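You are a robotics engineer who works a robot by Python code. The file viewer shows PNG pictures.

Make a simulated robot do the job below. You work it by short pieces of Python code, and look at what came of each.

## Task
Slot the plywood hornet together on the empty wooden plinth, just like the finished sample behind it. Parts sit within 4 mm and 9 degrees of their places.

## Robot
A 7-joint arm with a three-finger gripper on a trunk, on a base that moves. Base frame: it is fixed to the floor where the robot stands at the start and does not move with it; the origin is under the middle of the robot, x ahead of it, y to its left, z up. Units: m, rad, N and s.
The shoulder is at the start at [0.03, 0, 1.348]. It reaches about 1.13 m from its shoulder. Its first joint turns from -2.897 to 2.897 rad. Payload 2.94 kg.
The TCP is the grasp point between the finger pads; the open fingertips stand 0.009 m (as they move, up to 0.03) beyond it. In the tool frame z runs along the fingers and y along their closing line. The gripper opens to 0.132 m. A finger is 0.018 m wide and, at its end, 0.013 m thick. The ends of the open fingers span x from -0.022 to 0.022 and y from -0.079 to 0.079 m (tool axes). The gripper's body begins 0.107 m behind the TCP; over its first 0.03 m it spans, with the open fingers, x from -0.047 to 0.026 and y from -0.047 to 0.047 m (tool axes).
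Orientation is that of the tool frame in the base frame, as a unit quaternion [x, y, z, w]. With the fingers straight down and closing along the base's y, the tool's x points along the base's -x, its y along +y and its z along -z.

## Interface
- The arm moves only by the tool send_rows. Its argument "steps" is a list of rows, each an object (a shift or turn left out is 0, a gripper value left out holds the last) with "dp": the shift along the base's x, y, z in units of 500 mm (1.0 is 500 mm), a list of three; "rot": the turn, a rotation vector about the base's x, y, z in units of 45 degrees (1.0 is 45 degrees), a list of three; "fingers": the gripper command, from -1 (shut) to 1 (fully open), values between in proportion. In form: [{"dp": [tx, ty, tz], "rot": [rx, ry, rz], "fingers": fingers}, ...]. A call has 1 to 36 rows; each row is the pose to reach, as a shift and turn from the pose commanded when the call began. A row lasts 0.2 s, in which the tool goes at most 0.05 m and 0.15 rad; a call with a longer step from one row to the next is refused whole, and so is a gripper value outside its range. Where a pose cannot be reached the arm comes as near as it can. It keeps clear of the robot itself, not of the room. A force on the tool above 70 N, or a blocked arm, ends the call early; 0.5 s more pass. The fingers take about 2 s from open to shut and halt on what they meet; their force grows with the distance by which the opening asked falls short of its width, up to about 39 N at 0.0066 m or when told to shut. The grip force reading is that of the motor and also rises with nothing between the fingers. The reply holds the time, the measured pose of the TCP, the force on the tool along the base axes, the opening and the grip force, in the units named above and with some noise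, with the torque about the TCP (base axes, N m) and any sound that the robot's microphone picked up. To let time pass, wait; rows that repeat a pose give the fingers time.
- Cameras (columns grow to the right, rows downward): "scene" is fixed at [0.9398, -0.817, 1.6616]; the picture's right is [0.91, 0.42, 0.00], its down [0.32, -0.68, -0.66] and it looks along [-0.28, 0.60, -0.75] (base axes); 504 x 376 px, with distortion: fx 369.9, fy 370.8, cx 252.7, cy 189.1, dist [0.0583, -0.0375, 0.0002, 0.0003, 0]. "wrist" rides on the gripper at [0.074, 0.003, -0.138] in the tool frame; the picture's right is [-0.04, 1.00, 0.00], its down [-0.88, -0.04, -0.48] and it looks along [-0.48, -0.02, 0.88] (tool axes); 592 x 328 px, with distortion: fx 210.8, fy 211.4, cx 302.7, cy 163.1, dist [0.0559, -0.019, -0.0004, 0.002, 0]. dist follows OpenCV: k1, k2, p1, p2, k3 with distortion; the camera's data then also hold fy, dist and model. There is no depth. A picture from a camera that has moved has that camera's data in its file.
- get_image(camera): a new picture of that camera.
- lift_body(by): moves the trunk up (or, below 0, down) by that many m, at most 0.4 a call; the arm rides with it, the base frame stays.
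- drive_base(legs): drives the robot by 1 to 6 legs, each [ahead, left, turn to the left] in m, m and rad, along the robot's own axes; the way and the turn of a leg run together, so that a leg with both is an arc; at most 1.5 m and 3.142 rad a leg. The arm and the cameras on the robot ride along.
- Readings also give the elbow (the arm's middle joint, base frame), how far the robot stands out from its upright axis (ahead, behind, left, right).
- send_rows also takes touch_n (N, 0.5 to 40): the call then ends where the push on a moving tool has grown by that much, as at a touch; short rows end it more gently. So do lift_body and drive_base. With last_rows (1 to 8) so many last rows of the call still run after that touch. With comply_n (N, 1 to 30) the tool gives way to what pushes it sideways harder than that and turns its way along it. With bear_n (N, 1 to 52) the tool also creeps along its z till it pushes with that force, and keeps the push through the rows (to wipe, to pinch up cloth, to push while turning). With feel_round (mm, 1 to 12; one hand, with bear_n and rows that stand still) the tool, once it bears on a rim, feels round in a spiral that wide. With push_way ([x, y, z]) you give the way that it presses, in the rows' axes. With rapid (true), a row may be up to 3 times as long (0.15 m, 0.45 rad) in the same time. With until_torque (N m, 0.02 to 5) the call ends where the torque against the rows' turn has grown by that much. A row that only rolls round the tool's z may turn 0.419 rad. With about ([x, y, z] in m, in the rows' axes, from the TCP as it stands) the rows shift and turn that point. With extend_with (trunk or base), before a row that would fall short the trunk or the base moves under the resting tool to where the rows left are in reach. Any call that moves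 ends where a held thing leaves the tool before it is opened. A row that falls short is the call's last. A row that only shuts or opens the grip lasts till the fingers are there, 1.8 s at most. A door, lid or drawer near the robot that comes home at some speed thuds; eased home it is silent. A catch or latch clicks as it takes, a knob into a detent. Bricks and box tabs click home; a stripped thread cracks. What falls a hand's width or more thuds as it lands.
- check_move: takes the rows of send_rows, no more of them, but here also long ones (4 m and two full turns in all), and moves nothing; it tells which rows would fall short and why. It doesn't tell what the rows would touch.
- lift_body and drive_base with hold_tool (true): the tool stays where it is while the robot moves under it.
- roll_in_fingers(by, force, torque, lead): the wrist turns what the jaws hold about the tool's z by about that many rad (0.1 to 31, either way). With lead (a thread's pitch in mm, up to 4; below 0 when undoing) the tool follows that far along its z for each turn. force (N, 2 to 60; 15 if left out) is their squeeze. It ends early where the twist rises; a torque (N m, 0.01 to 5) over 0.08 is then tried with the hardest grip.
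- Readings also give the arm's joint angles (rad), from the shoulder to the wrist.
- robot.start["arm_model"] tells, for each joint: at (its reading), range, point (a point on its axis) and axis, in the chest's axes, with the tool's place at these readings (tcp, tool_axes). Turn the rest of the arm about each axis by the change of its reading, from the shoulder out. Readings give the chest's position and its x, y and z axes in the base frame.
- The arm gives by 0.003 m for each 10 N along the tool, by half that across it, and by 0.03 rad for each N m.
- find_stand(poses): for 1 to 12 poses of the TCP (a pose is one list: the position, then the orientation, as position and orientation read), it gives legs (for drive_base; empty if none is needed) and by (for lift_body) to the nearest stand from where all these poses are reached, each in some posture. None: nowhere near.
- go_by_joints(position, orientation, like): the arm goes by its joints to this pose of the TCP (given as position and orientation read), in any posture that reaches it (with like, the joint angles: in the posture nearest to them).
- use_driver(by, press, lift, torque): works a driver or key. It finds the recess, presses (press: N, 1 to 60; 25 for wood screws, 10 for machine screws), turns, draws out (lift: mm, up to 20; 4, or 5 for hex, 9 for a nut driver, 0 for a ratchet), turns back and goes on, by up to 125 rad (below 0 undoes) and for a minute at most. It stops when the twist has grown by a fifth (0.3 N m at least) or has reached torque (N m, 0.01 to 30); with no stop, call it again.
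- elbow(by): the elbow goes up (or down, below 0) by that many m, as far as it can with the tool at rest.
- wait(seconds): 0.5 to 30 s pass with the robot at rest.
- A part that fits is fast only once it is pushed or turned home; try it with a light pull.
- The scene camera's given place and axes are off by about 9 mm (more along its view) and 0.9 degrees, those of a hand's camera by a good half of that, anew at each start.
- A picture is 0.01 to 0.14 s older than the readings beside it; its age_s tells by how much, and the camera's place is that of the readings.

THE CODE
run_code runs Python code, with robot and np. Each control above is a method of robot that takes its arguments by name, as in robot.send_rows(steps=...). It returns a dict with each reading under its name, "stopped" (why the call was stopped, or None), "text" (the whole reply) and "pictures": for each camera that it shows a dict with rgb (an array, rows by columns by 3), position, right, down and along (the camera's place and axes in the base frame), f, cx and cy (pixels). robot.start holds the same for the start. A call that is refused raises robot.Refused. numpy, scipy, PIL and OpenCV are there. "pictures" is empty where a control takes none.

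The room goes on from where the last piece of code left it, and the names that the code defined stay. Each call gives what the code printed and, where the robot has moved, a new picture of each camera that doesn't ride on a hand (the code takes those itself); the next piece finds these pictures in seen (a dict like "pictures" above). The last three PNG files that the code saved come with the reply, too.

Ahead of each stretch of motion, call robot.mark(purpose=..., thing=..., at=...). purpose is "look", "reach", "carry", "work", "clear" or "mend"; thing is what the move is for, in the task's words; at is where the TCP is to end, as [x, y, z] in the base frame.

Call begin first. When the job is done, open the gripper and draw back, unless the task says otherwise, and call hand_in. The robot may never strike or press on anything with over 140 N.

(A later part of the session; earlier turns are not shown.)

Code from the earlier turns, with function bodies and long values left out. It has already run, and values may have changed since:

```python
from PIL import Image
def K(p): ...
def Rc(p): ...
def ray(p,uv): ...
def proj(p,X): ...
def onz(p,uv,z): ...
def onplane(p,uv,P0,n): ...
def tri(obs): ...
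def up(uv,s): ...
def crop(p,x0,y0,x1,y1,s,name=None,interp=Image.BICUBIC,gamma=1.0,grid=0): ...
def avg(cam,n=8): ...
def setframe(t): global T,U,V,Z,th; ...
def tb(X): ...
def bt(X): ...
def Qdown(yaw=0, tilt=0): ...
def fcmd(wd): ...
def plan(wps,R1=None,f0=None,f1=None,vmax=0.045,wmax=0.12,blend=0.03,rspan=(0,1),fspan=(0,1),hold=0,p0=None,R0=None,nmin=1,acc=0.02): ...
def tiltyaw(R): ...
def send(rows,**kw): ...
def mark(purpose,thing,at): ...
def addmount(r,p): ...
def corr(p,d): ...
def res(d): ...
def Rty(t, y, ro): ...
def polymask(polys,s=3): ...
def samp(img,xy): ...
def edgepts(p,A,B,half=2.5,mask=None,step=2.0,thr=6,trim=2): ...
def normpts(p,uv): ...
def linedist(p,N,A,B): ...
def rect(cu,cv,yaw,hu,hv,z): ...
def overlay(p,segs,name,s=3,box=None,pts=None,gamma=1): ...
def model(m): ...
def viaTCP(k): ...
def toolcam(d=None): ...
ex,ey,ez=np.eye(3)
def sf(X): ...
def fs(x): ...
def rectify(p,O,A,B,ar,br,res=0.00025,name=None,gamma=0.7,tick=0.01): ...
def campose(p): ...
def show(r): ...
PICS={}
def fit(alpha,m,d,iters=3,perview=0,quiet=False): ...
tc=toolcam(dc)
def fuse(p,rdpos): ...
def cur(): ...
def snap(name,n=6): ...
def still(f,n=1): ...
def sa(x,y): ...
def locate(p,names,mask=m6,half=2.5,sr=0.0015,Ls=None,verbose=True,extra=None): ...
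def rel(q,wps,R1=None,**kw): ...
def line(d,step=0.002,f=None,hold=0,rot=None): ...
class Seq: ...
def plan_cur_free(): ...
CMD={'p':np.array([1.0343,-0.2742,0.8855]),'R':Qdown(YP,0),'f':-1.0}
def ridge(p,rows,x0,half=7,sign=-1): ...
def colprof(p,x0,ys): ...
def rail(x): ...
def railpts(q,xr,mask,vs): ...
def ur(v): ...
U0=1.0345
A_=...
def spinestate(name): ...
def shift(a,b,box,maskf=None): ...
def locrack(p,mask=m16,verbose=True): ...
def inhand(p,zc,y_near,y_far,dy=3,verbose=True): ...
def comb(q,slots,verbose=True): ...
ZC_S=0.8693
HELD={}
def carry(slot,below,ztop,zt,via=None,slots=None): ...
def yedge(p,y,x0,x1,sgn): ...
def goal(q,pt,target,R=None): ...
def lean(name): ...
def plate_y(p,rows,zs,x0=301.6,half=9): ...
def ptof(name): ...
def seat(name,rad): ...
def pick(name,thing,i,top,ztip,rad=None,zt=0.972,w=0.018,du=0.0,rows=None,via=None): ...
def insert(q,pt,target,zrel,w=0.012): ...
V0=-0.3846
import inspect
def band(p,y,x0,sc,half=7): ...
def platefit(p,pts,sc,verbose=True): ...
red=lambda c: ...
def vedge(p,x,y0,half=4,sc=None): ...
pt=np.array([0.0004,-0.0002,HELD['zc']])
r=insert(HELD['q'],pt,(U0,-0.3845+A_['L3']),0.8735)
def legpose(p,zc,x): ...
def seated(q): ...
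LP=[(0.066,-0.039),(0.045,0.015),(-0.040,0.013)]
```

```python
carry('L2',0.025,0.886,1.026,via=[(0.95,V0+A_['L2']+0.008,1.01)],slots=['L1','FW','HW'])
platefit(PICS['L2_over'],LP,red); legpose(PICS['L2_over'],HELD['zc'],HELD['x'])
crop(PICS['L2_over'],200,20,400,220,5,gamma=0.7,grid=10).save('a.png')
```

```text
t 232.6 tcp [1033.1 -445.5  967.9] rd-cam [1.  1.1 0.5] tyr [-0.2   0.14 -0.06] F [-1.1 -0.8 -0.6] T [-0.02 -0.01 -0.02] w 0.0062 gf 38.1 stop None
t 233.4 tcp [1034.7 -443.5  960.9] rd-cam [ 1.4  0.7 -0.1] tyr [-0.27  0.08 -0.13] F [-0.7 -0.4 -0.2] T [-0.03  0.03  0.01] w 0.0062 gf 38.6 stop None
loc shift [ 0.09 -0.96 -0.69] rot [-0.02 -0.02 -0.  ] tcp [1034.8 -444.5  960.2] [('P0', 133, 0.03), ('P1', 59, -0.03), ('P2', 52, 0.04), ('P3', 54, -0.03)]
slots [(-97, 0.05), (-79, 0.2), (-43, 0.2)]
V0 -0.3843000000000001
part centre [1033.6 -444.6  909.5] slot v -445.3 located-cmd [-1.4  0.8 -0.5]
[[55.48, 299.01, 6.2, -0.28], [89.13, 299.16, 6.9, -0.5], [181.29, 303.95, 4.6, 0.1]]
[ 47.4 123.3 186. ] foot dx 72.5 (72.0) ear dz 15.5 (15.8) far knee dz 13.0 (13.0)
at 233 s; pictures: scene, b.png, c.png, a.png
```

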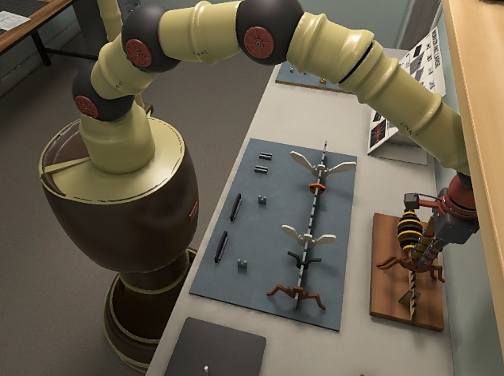

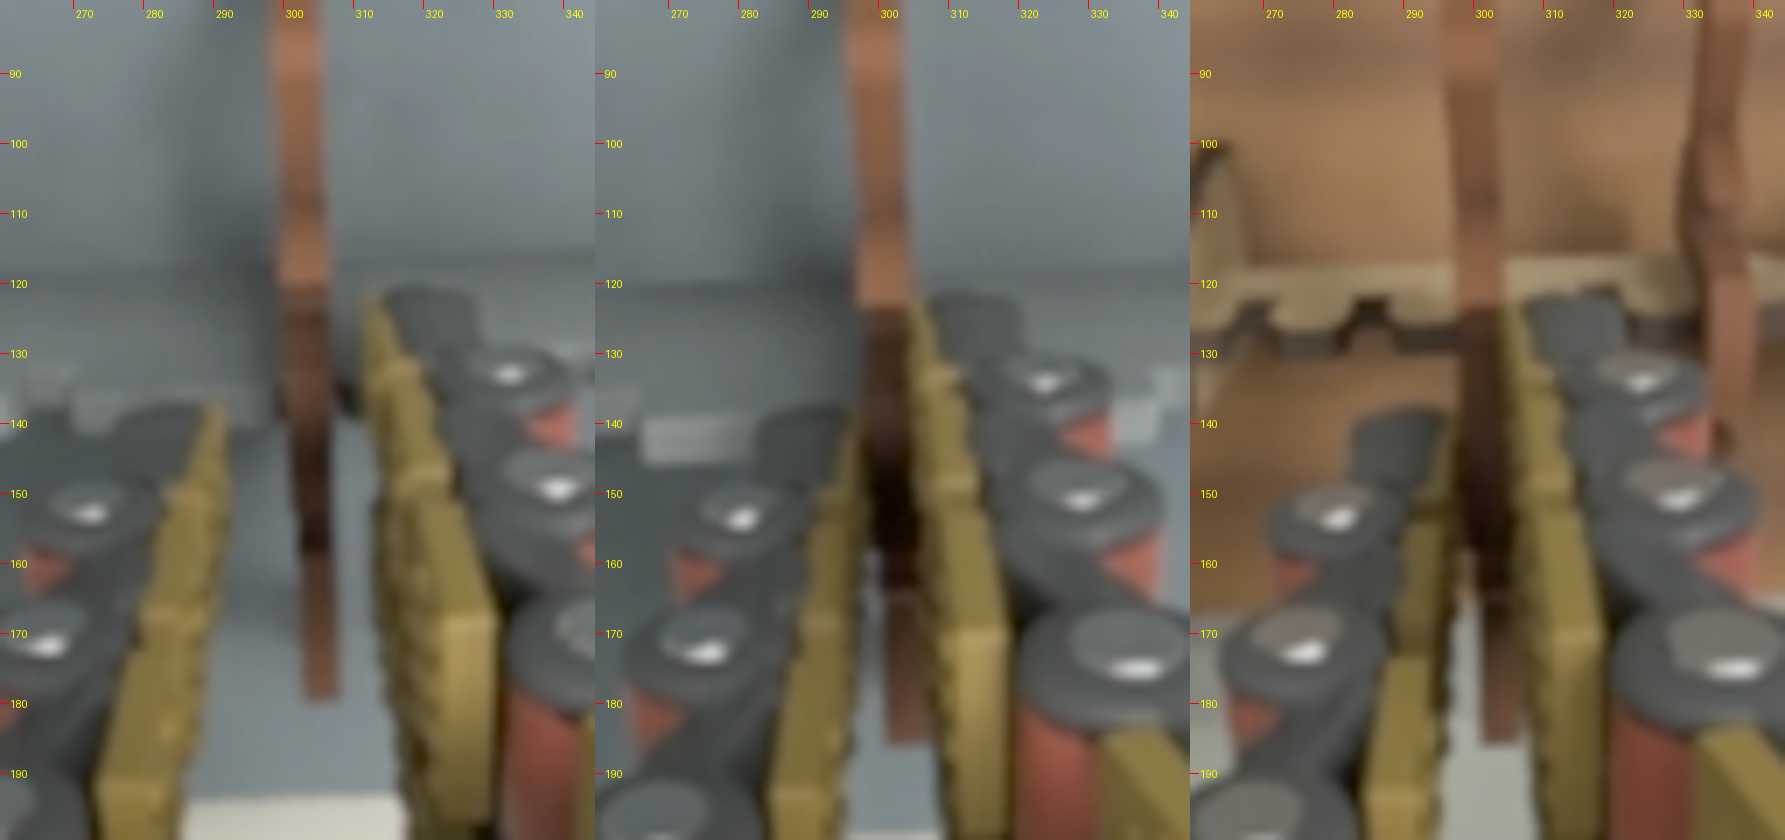

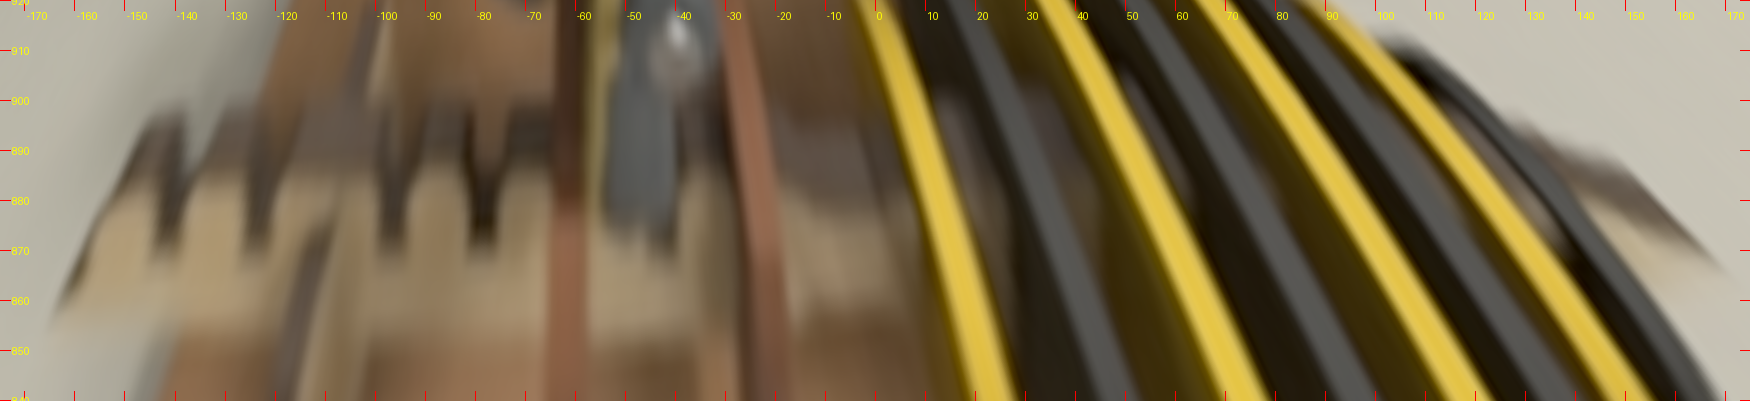

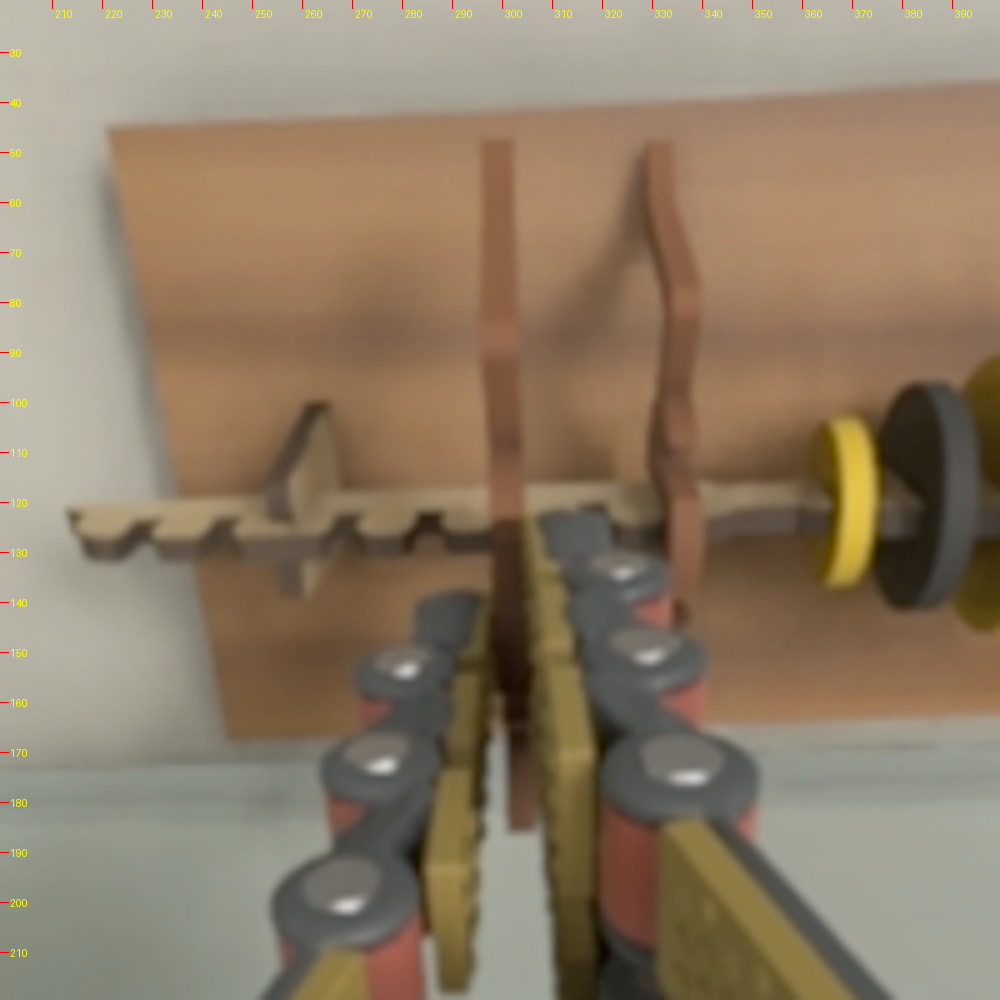

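```python
pt=np.array([HELD['x']+0.0003,-0.0002,HELD['zc']])
r=insert(HELD['q'],pt,(U0,-0.3844+A_['L2']),0.8730)
print(r['stopped'], r['ft_force'])
if not r['stopped']: legpose(PICS['L2_rel'],*seated(HELD['qrel']))
```

```text
t 236.0 tcp [1036.4 -444.1  919.4] rd-cam [1.2 0.8 0.9] tyr [-0.17  0.2  -0.11] F [ 0.3  0.6 -0.9] T [ 0.01 -0.01 -0.01] w 0.0062 gf 38.3 stop None
loc shift [-0.77 -0.7  -0.54] rot [-0.01 -0.01 -0.09] tcp [1035.7 -444.8  918.9] [('P0', 159, 0.02), ('P1', 53, -0.0), ('P2', 58, 0.03), ('P3', 62, 0.0)]
part centre [1034.3 -445.1  873.1] aim [1034.5 -445.1] bias [-1.   0.4]
t 237.2 tcp [1035.2 -444.5  918.6] rd-cam [0.4 1.1 0.7] tyr [-0.25  0.08 -0.23] F [-0.7  0.4 -0.2] T [-0.02  0.01  0.05] w 0.0121 gf 0.1 stop None
    ['mean force: [0.16, -0.12, -0.23]']
None [0.2, 0.6, -0.9]
[ 48.6 122.5 184.1] foot dx 72.1 (72.0) ear dz 15.0 (15.8) far knee dz 12.1 (13.0)
at 237 s; pictures: scene, a.png
```

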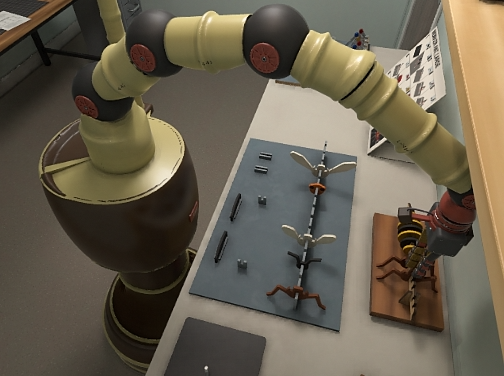

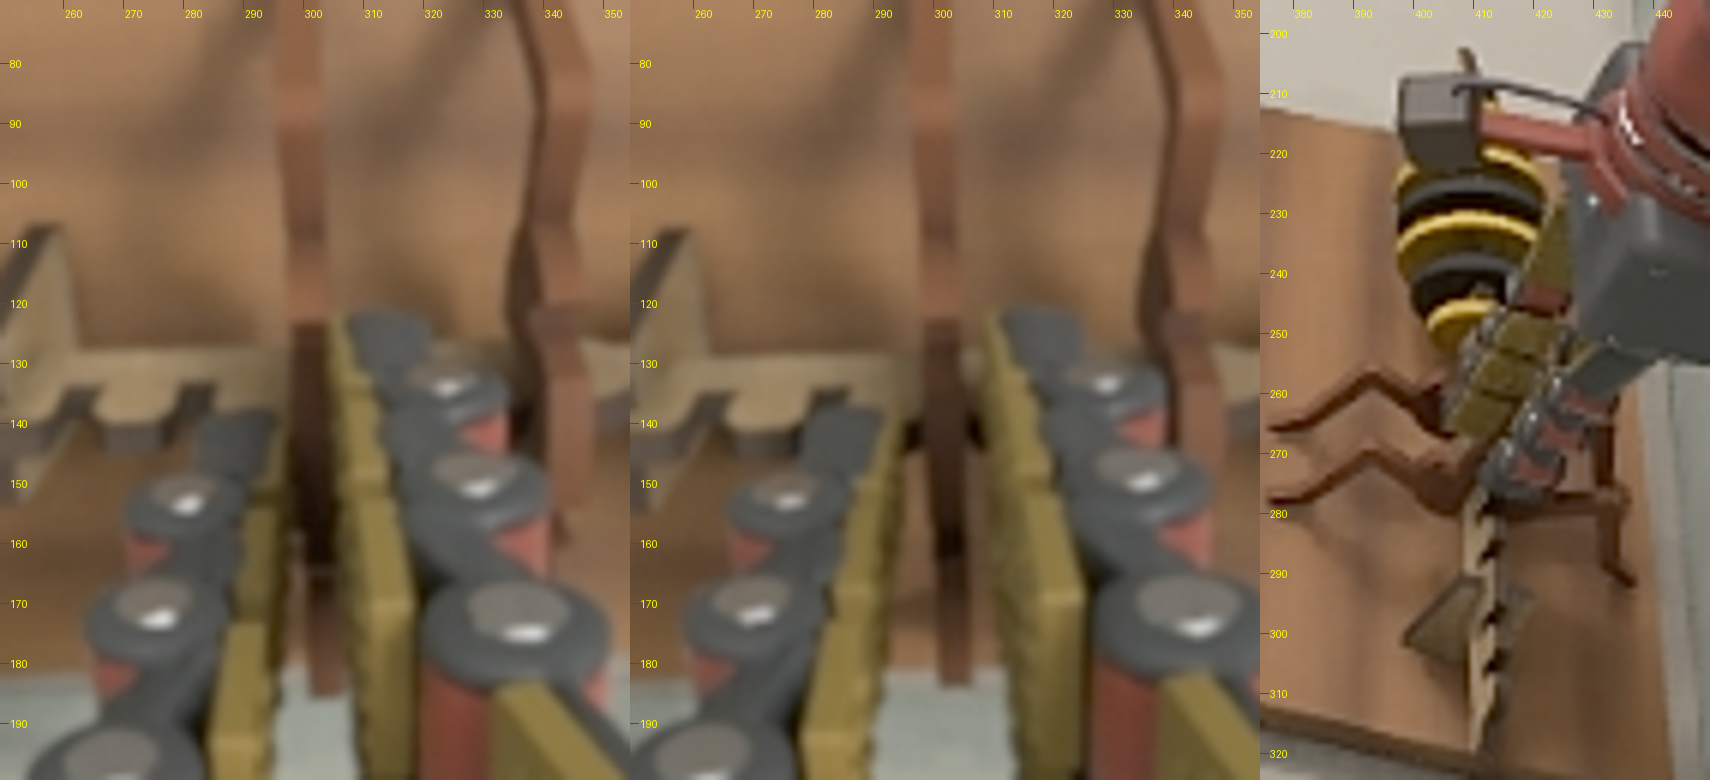

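```python
pick('L1','leg piece',0,0.882,0.8712,rows=[(0.04,0.870),(-0.04,0.870)],zt=0.965)
print(HELD['zc'],HELD['x']); y=platefit(PICS['L1_grip'],LP,red); legpose(PICS['L1_grip'],HELD['zc'],HELD['x'])
Image.fromarray(np.hstack([np.array(crop(PICS[n],255,30,350,200,6,gamma=0.7,grid=10)) for n in ('L1_pre','L1_grip')])).save('a.png')
```

```text
t 239.9 tcp [ 777.8 -549.2  932.3] rd-cam [ 1.8 -0.2 -0.2] tyr [-0.13 -0.26 -0.33] F [-0.4 -0.5 -0.1] T [ 0.04 -0.01  0.01] w 0.0183 gf 0.0 stop None
t 240.9 tcp [ 778.6 -549.8  917.7] rd-cam [0.8 0.1 1. ] tyr [-0.13 -0.34 -0.23] F [ 0.2 -0.   0.1] T [ 0.02 -0.05 -0.02] w 0.0183 gf 0.0 stop None
loc shift [-0.64  0.76 -0.61] rot [ 0.01  0.01 -0.01] tcp [ 778.  -549.   917.1] [('T2', 97, -0.02), ('T3', 49, -0.08)]
rail pts 70 offset mm -0.47 slope deg -0.09 rail top in tool [-1.5  0.2 51.4]
plate [[301.45, 6.3, 0.0009], [304.4, 5.6, 0.0006]] offset seen 0.76, by the map -1.20
   using the map
t 241.9 tcp [ 781.8 -551.9  901.2] rd-cam [0.9 1.2 0.4] tyr [-0.38 -0.35 -0.13] F [-0.1 -0.3  0.8] T [-0.03  0.02  0.02] w 0.0128 gf 0.1 stop None
t 243.1 tcp [ 781.  -550.7  900.8] rd-cam [ 1.8 -0.1  0.5] tyr [-0.47 -0.3   0.17] F [1.2 3.1 0.2] T [ 0.15  0.02 -0.01] w 0.0063 gf 37.6 stop None
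    ['mean force: [-0.06, 1.84, 0.23]']
loc shift [-0.31  1.44 -0.52] rot [ 0.03  0.   -0.02] tcp [ 780.7 -549.2  900.2] [('T2', 84, -0.01), ('T3', 59, -0.06)]
rail pts 67 offset mm 0.04 slope deg -0.06 rail top in tool [ 0.5 -0.1 34.5]
0.04373117590640385 0.0005450968801117962
[[56.05, 299.96, 7.3, 0.6], [90.15, 299.91, 7.6, 0.08], [182.8, 304.73, 6.9, 0.82]]
[ 48.6 124.4 187.5] foot dx 71.9 (72.0) ear dz 15.3 (15.8) far knee dz 12.8 (13.0)
at 243 s; pictures: scene, a.png
```

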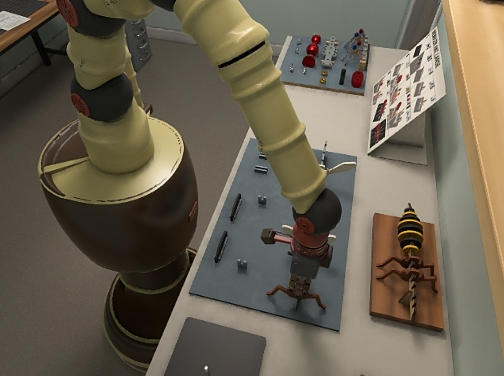

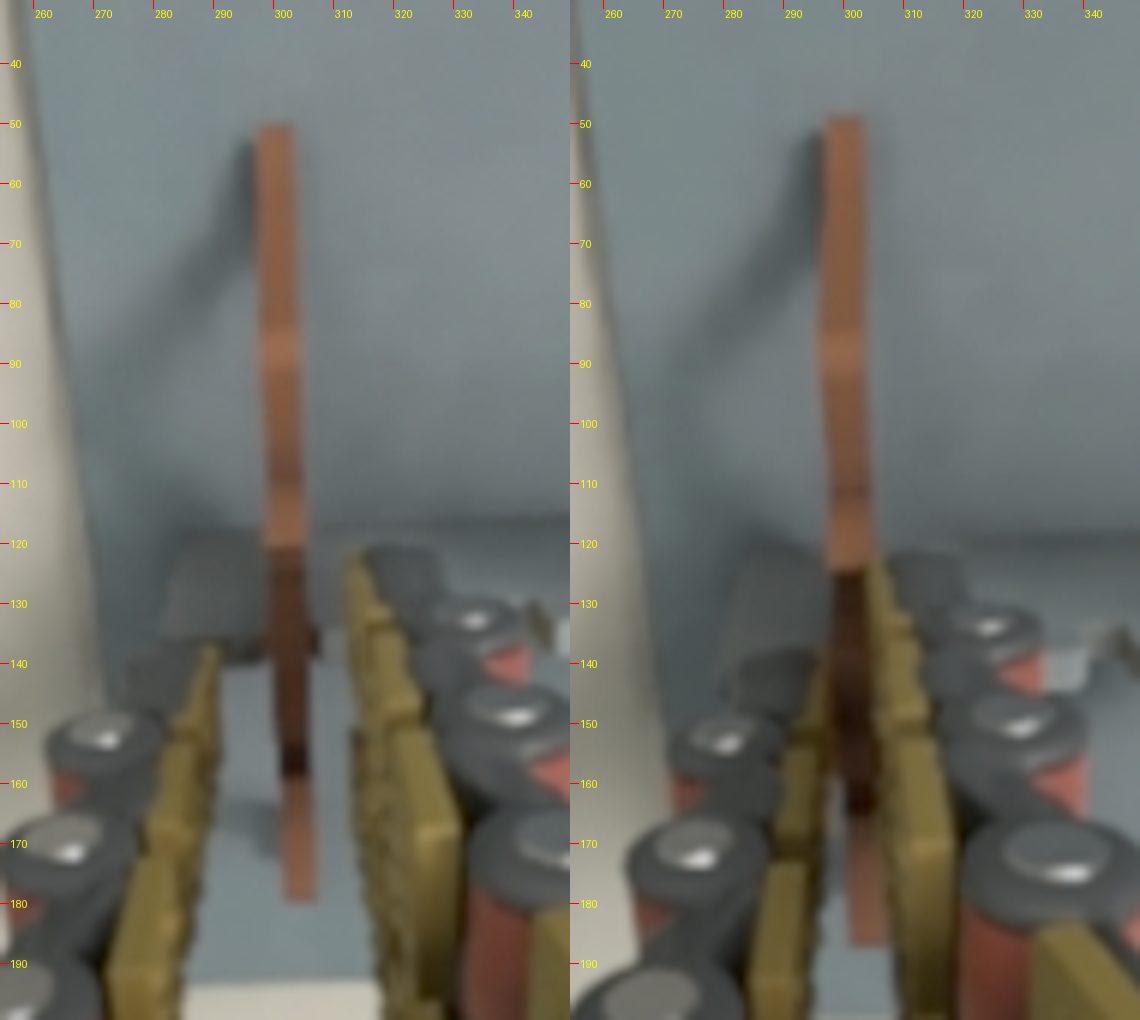

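```python
CMD['p']=CMD['p'].copy()
carry('L1',0.025,0.886,1.0,via=[(0.955,V0+A_['L1']-0.006,1.0)],slots=['ant','head','FW','HW'])
platefit(PICS['L1_over'],LP,red); legpose(PICS['L1_over'],HELD['zc'],HELD['x'])
crop(PICS['L1_over'],200,20,400,220,5,gamma=0.7,grid=10).save('a.png')
```

```text
t 245.7 tcp [1035.6 -480.9  968. ] rd-cam [1.8 1.4 1. ] tyr [-0.48  0.21 -0.27] F [-0.6  0.1  0. ] T [ 0.    0.01 -0.03] w 0.0063 gf 38.7 stop None
t 246.6 tcp [1035.5 -480.2  958.8] rd-cam [1.  1.3 0. ] tyr [-0.4   0.16 -0.22] F [0.4 0.3 0.7] T [ 0.    0.01 -0.01] w 0.0063 gf 38.2 stop None
loc shift [-0.97 -0.9  -0.55] rot [-0.02 -0.   -0.02] tcp [1034.5 -481.1  958.2] [('P0', 136, 0.03), ('P1', 49, -0.03), ('P2', 60, 0.06), ('P3', 48, -0.02)]
slots [(-142, 0.1), (-124, 0.1), (-43, 0.35)]
V0 -0.3844000000000001
part centre [1033.6 -481.3  909.5] slot v -481.3 located-cmd [-1.2  0.2 -0.5]
[[56.05, 298.86, 6.1, -0.42], [90.15, 299.81, 8.0, -0.0], [182.8, 303.68, 4.2, -0.19]]
[ 48.6 124.5 187.4] foot dx 71.9 (72.0) ear dz 15.5 (15.8) far knee dz 12.7 (13.0)
at 247 s; pictures: scene, b.png, c.png, a.png
```

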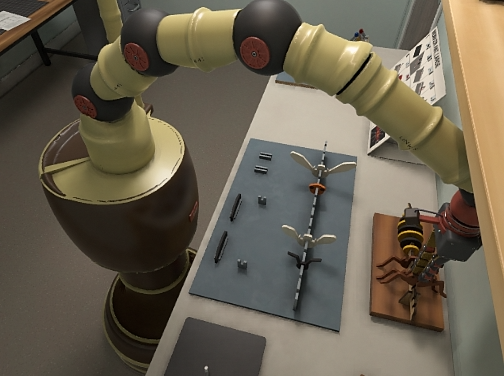

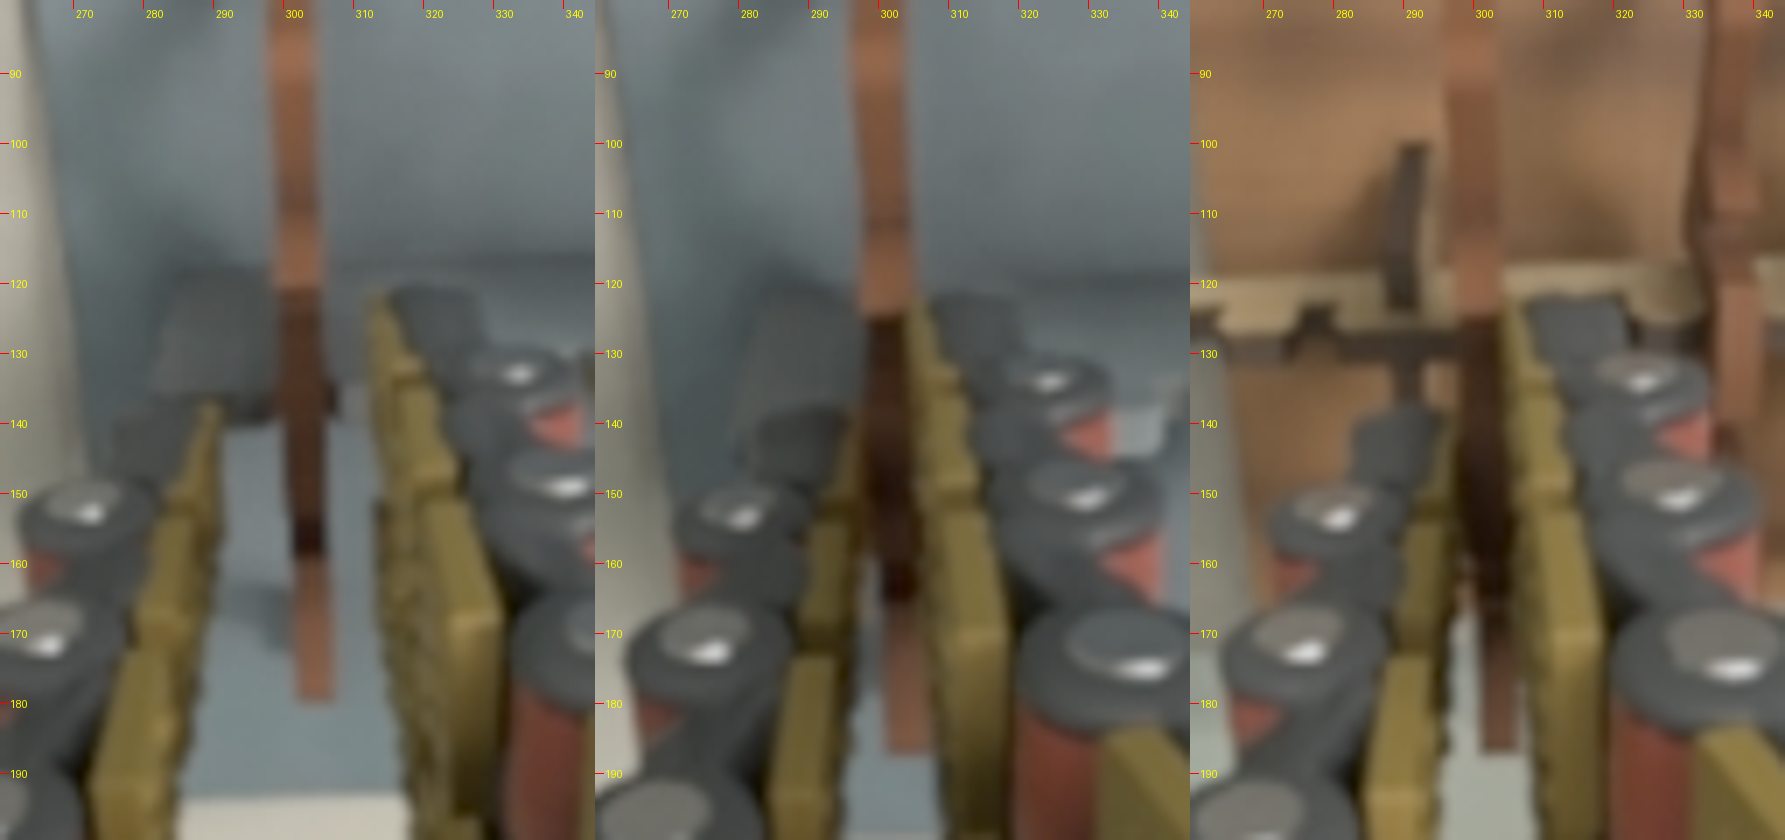

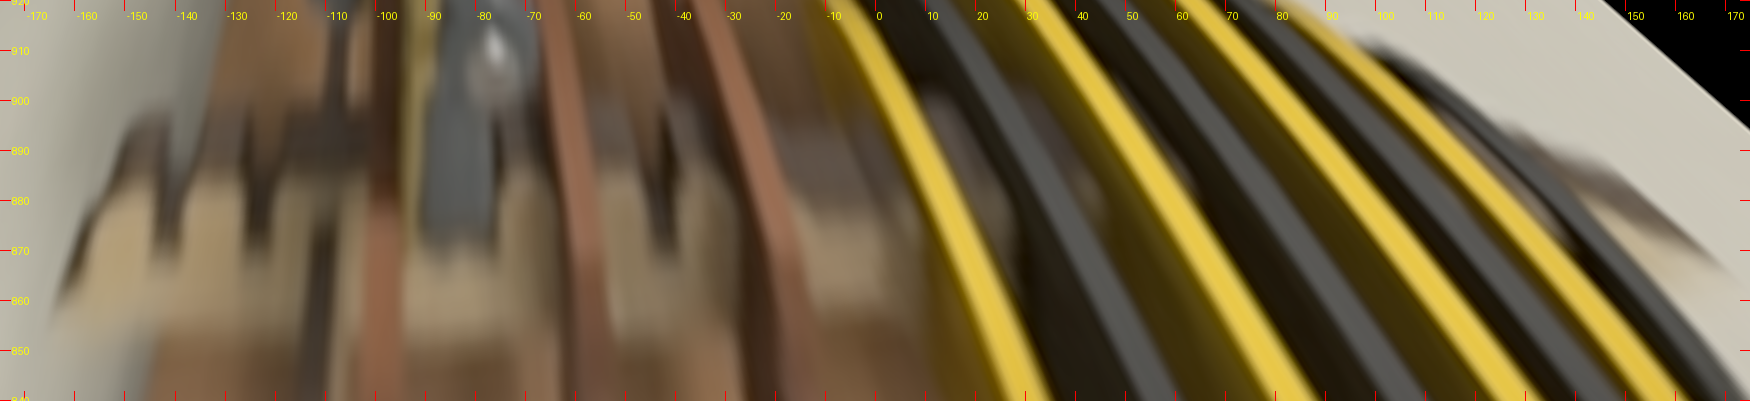

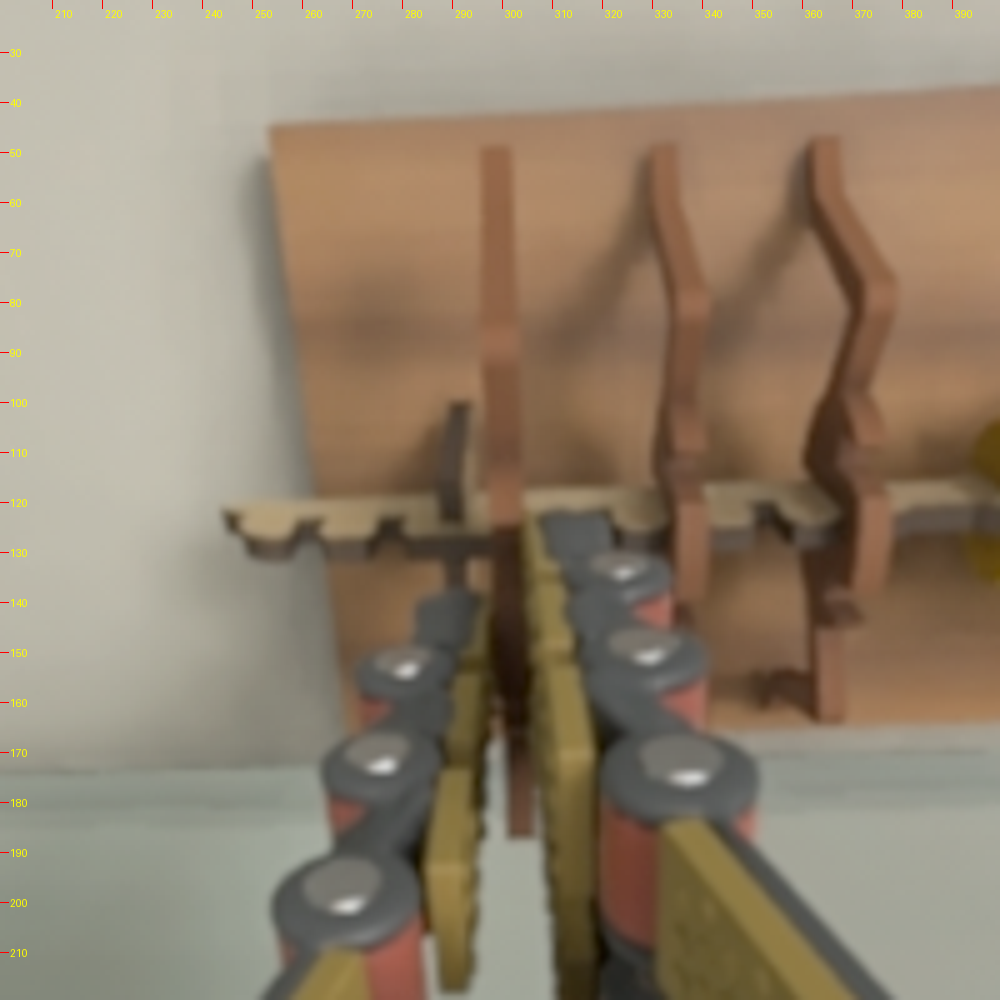

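```python
pt=np.array([HELD['x'],-0.0002,HELD['zc']])
r=insert(HELD['q'],pt,(U0,-0.3844+A_['L1']),0.9188-HELD['zc'])
print(r['stopped'], r['ft_force'])
if not r['stopped']: legpose(PICS['L1_rel'],*seated(HELD['qrel']))
# the wall's foot, for the fore wings' clearance
q=HELD['qrel']; crop(q,0,100,592,260,3,gamma=0.8,grid=20).save('b.png')
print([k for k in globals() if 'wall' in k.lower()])
```

```text
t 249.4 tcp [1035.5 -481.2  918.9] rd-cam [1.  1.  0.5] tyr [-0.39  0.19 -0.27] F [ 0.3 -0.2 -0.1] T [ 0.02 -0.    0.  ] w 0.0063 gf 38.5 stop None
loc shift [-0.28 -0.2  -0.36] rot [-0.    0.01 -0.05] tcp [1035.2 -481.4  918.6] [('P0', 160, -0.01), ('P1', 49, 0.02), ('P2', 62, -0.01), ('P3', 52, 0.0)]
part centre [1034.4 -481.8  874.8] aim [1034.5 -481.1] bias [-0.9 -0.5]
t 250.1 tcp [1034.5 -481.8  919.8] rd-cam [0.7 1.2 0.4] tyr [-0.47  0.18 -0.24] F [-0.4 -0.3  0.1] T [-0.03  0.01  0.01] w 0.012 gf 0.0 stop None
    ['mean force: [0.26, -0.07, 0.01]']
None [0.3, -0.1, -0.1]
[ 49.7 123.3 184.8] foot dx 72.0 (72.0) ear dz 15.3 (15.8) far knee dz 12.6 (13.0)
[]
at 250 s; pictures: scene, a.png, b.png
```

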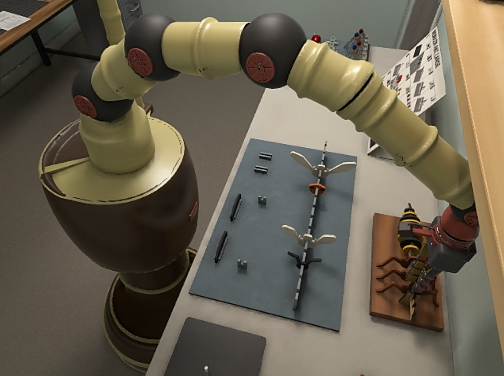

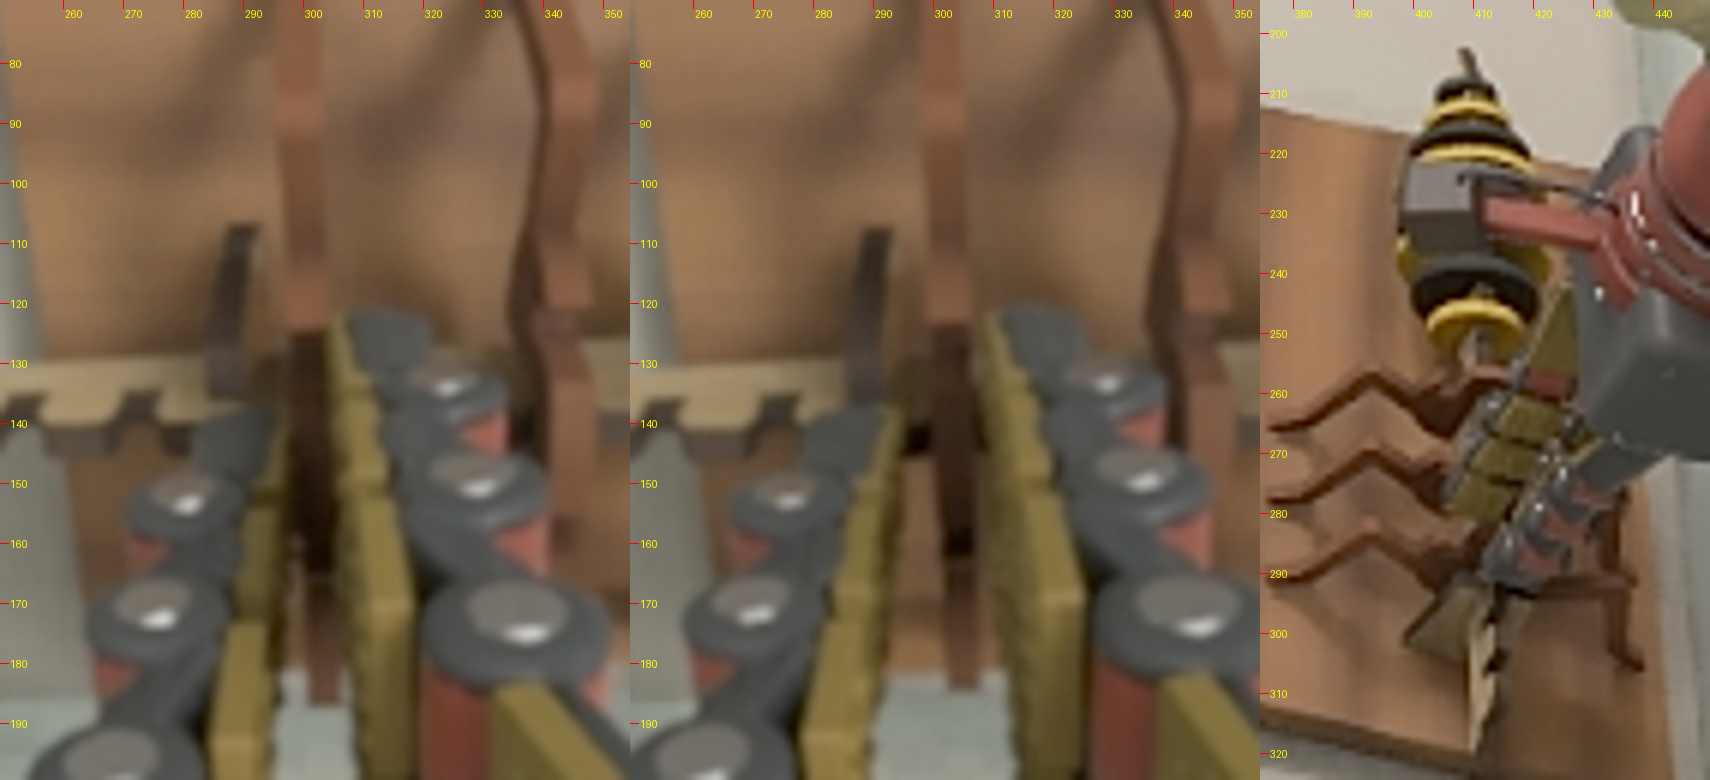

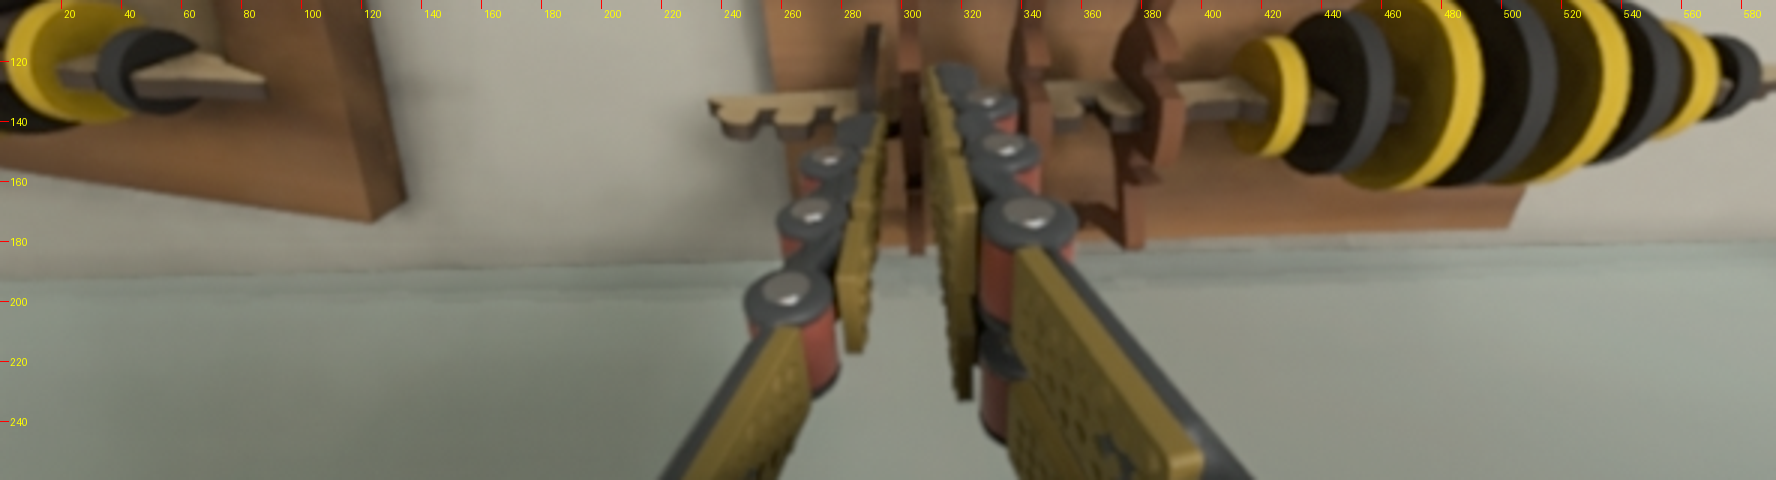

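```python
print('wall foot u',tb(onz(HELD['qrel'],np.array([[200,188.5],[560,180.5]]),0.798))[:,0])
src=inspect.getsource(pick).replace("abs(dv-dm)>0.0012","abs(dv-dm)>0.0022"); exec(src)
pick('HW','hind wings',4,0.882,0.8735,rows=[(0.05,0.897),(-0.05,0.897)],zt=0.968)
print(HELD['zc'],HELD['x'])
Image.fromarray(np.hstack([np.array(crop(PICS[n],255,30,350,230,5,gamma=0.9,grid=10)) for n in ('HW_pre','HW_grip')])).save('a.png')
```

```text
wall foot u [1.1362 1.14  ]
t 253.4 tcp [ 778.6 -402.9  932.6] rd-cam [1.5 0.6 0.3] tyr [-0.4  -0.62 -0.47] F [ 0.5 -0.1  0.6] T [-0.   -0.02 -0.01] w 0.0179 gf 0.1 stop None
t 254.5 tcp [ 781.3 -402.9  916.5] rd-cam [0.9 0.5 0.9] tyr [-0.29 -0.56 -0.51] F [-0.1  0.2  0.1] T [-0.02  0.    0.01] w 0.0179 gf 0.0 stop None
loc shift [-1.23 -0.52 -0.49] rot [ 0.02  0.02 -0.04] tcp [ 780.1 -403.4  916.1] [('T2', 127, -0.02), ('T3', 95, 0.01)]
rail pts 108 offset mm -0.26 slope deg -0.11 rail top in tool [-1.   0.4 50.3]
plate [[300.5, 8.8, 0.0007], [305.5, 6.2, 0.001]] offset seen 0.85, by the map 1.18
t 255.5 tcp [ 781.1 -404.4  905.5] rd-cam [0.9 0.3 0.7] tyr [-0.04 -0.54 -0.41] F [-0.   0.5  0.3] T [-0.02  0.01  0.01] w 0.013 gf 0.1 stop None
t 256.7 tcp [ 781.5 -403.2  904.8] rd-cam [1.4 0.8 0.4] tyr [-0.06 -0.57 -0.3 ] F [ 0.4  2.7 -1.1] T [ 0.09 -0.03 -0.03] w 0.0064 gf 38.4 stop None
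    ['mean force: [0.05, 1.02, 0.11]']
loc shift [-1.18 -0.46 -0.52] rot [ 0.01  0.   -0.05] tcp [ 780.3 -403.6  904.3] [('T2', 133, -0.02), ('T3', 100, 0.01)]
rail pts 98 offset mm -0.19 slope deg -0.06 rail top in tool [-0.7  0.2 38.5]
0.04775406211925459 -0.0006525095138146816
at 257 s; pictures: scene, a.png
```

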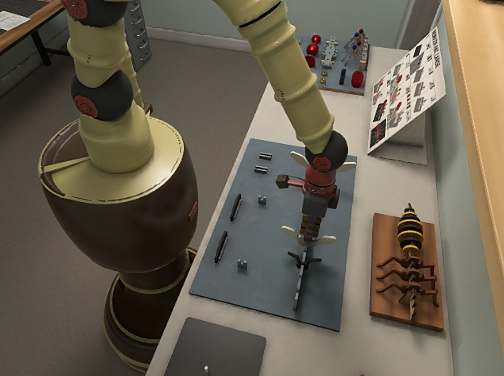

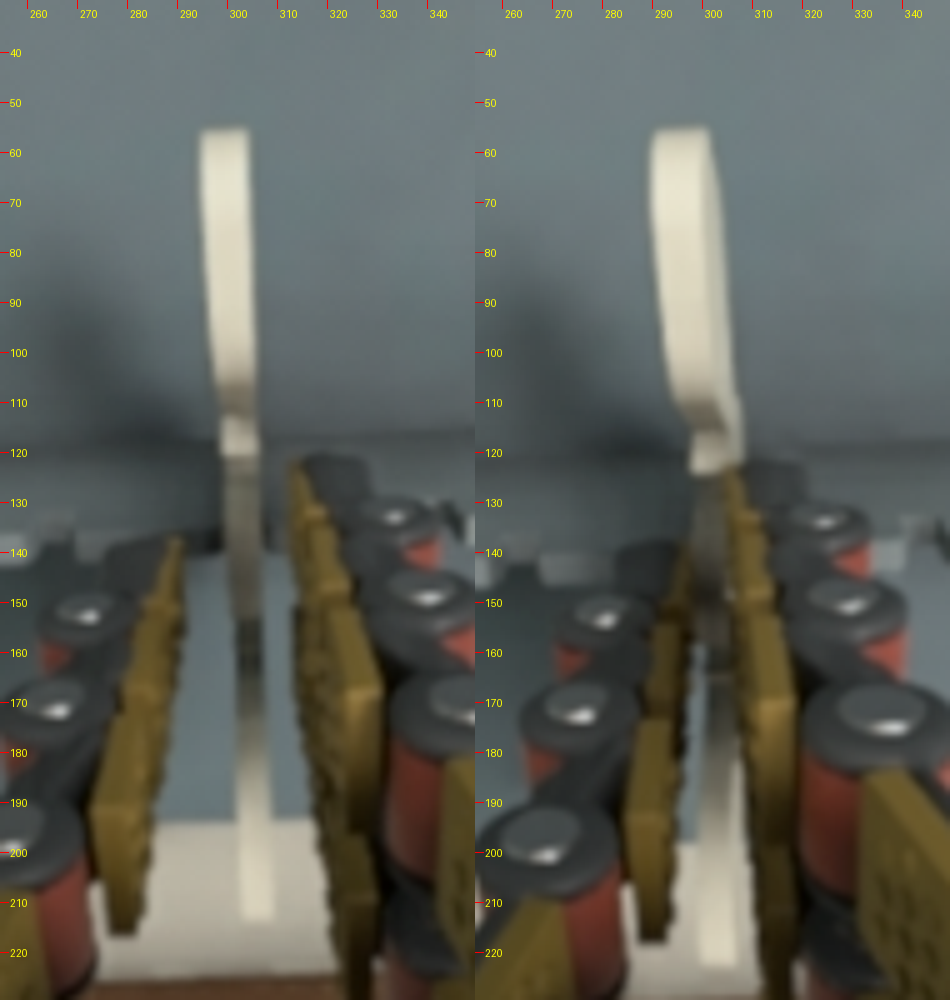

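```python
carry('HW',0.025,0.888,0.985,via=[(0.955,V0+A_['HW']+0.002,0.99)],slots=['ant','head','FW'])
Image.fromarray(np.hstack([np.array(crop(PICS[n],255,30,350,230,5,gamma=0.9,grid=10)) for n in ('HW_pre','HW_grip','HW_over')])).save('a.png')
```

```text
t 259.3 tcp [1034.3 -427.2  971.9] rd-cam [ 1.2  0.9 -0. ] tyr [-0.11 -0.15 -0.52] F [-0.7  0.1  0. ] T [-0.01  0.03  0.03] w 0.0064 gf 38.3 stop None
t 260.9 tcp [1034.1 -425.4  964.8] rd-cam [ 2.   0.2 -0.2] tyr [-0.2  -0.04 -0.46] F [-0.2  0.1 -0.4] T [ 0.    0.02 -0.01] w 0.0064 gf 39.0 stop None
loc shift [ 0.06 -1.19 -0.64] rot [-0.02 -0.03 -0.07] tcp [1034.1 -426.6  964.2] [('P0', 131, 0.03), ('P1', 53, -0.03), ('P2', 50, 0.04), ('P3', 52, -0.02)]
slots [(-142, 0.1), (-124, -0.05), (-79, -0.2)]
V0 -0.38455000000000006
part centre [1034.6 -427.1  911.4] slot v -427.3 located-cmd [-0.4  0.7 -0.6]
at 261 s; pictures: scene, b.png, c.png, a.png
```

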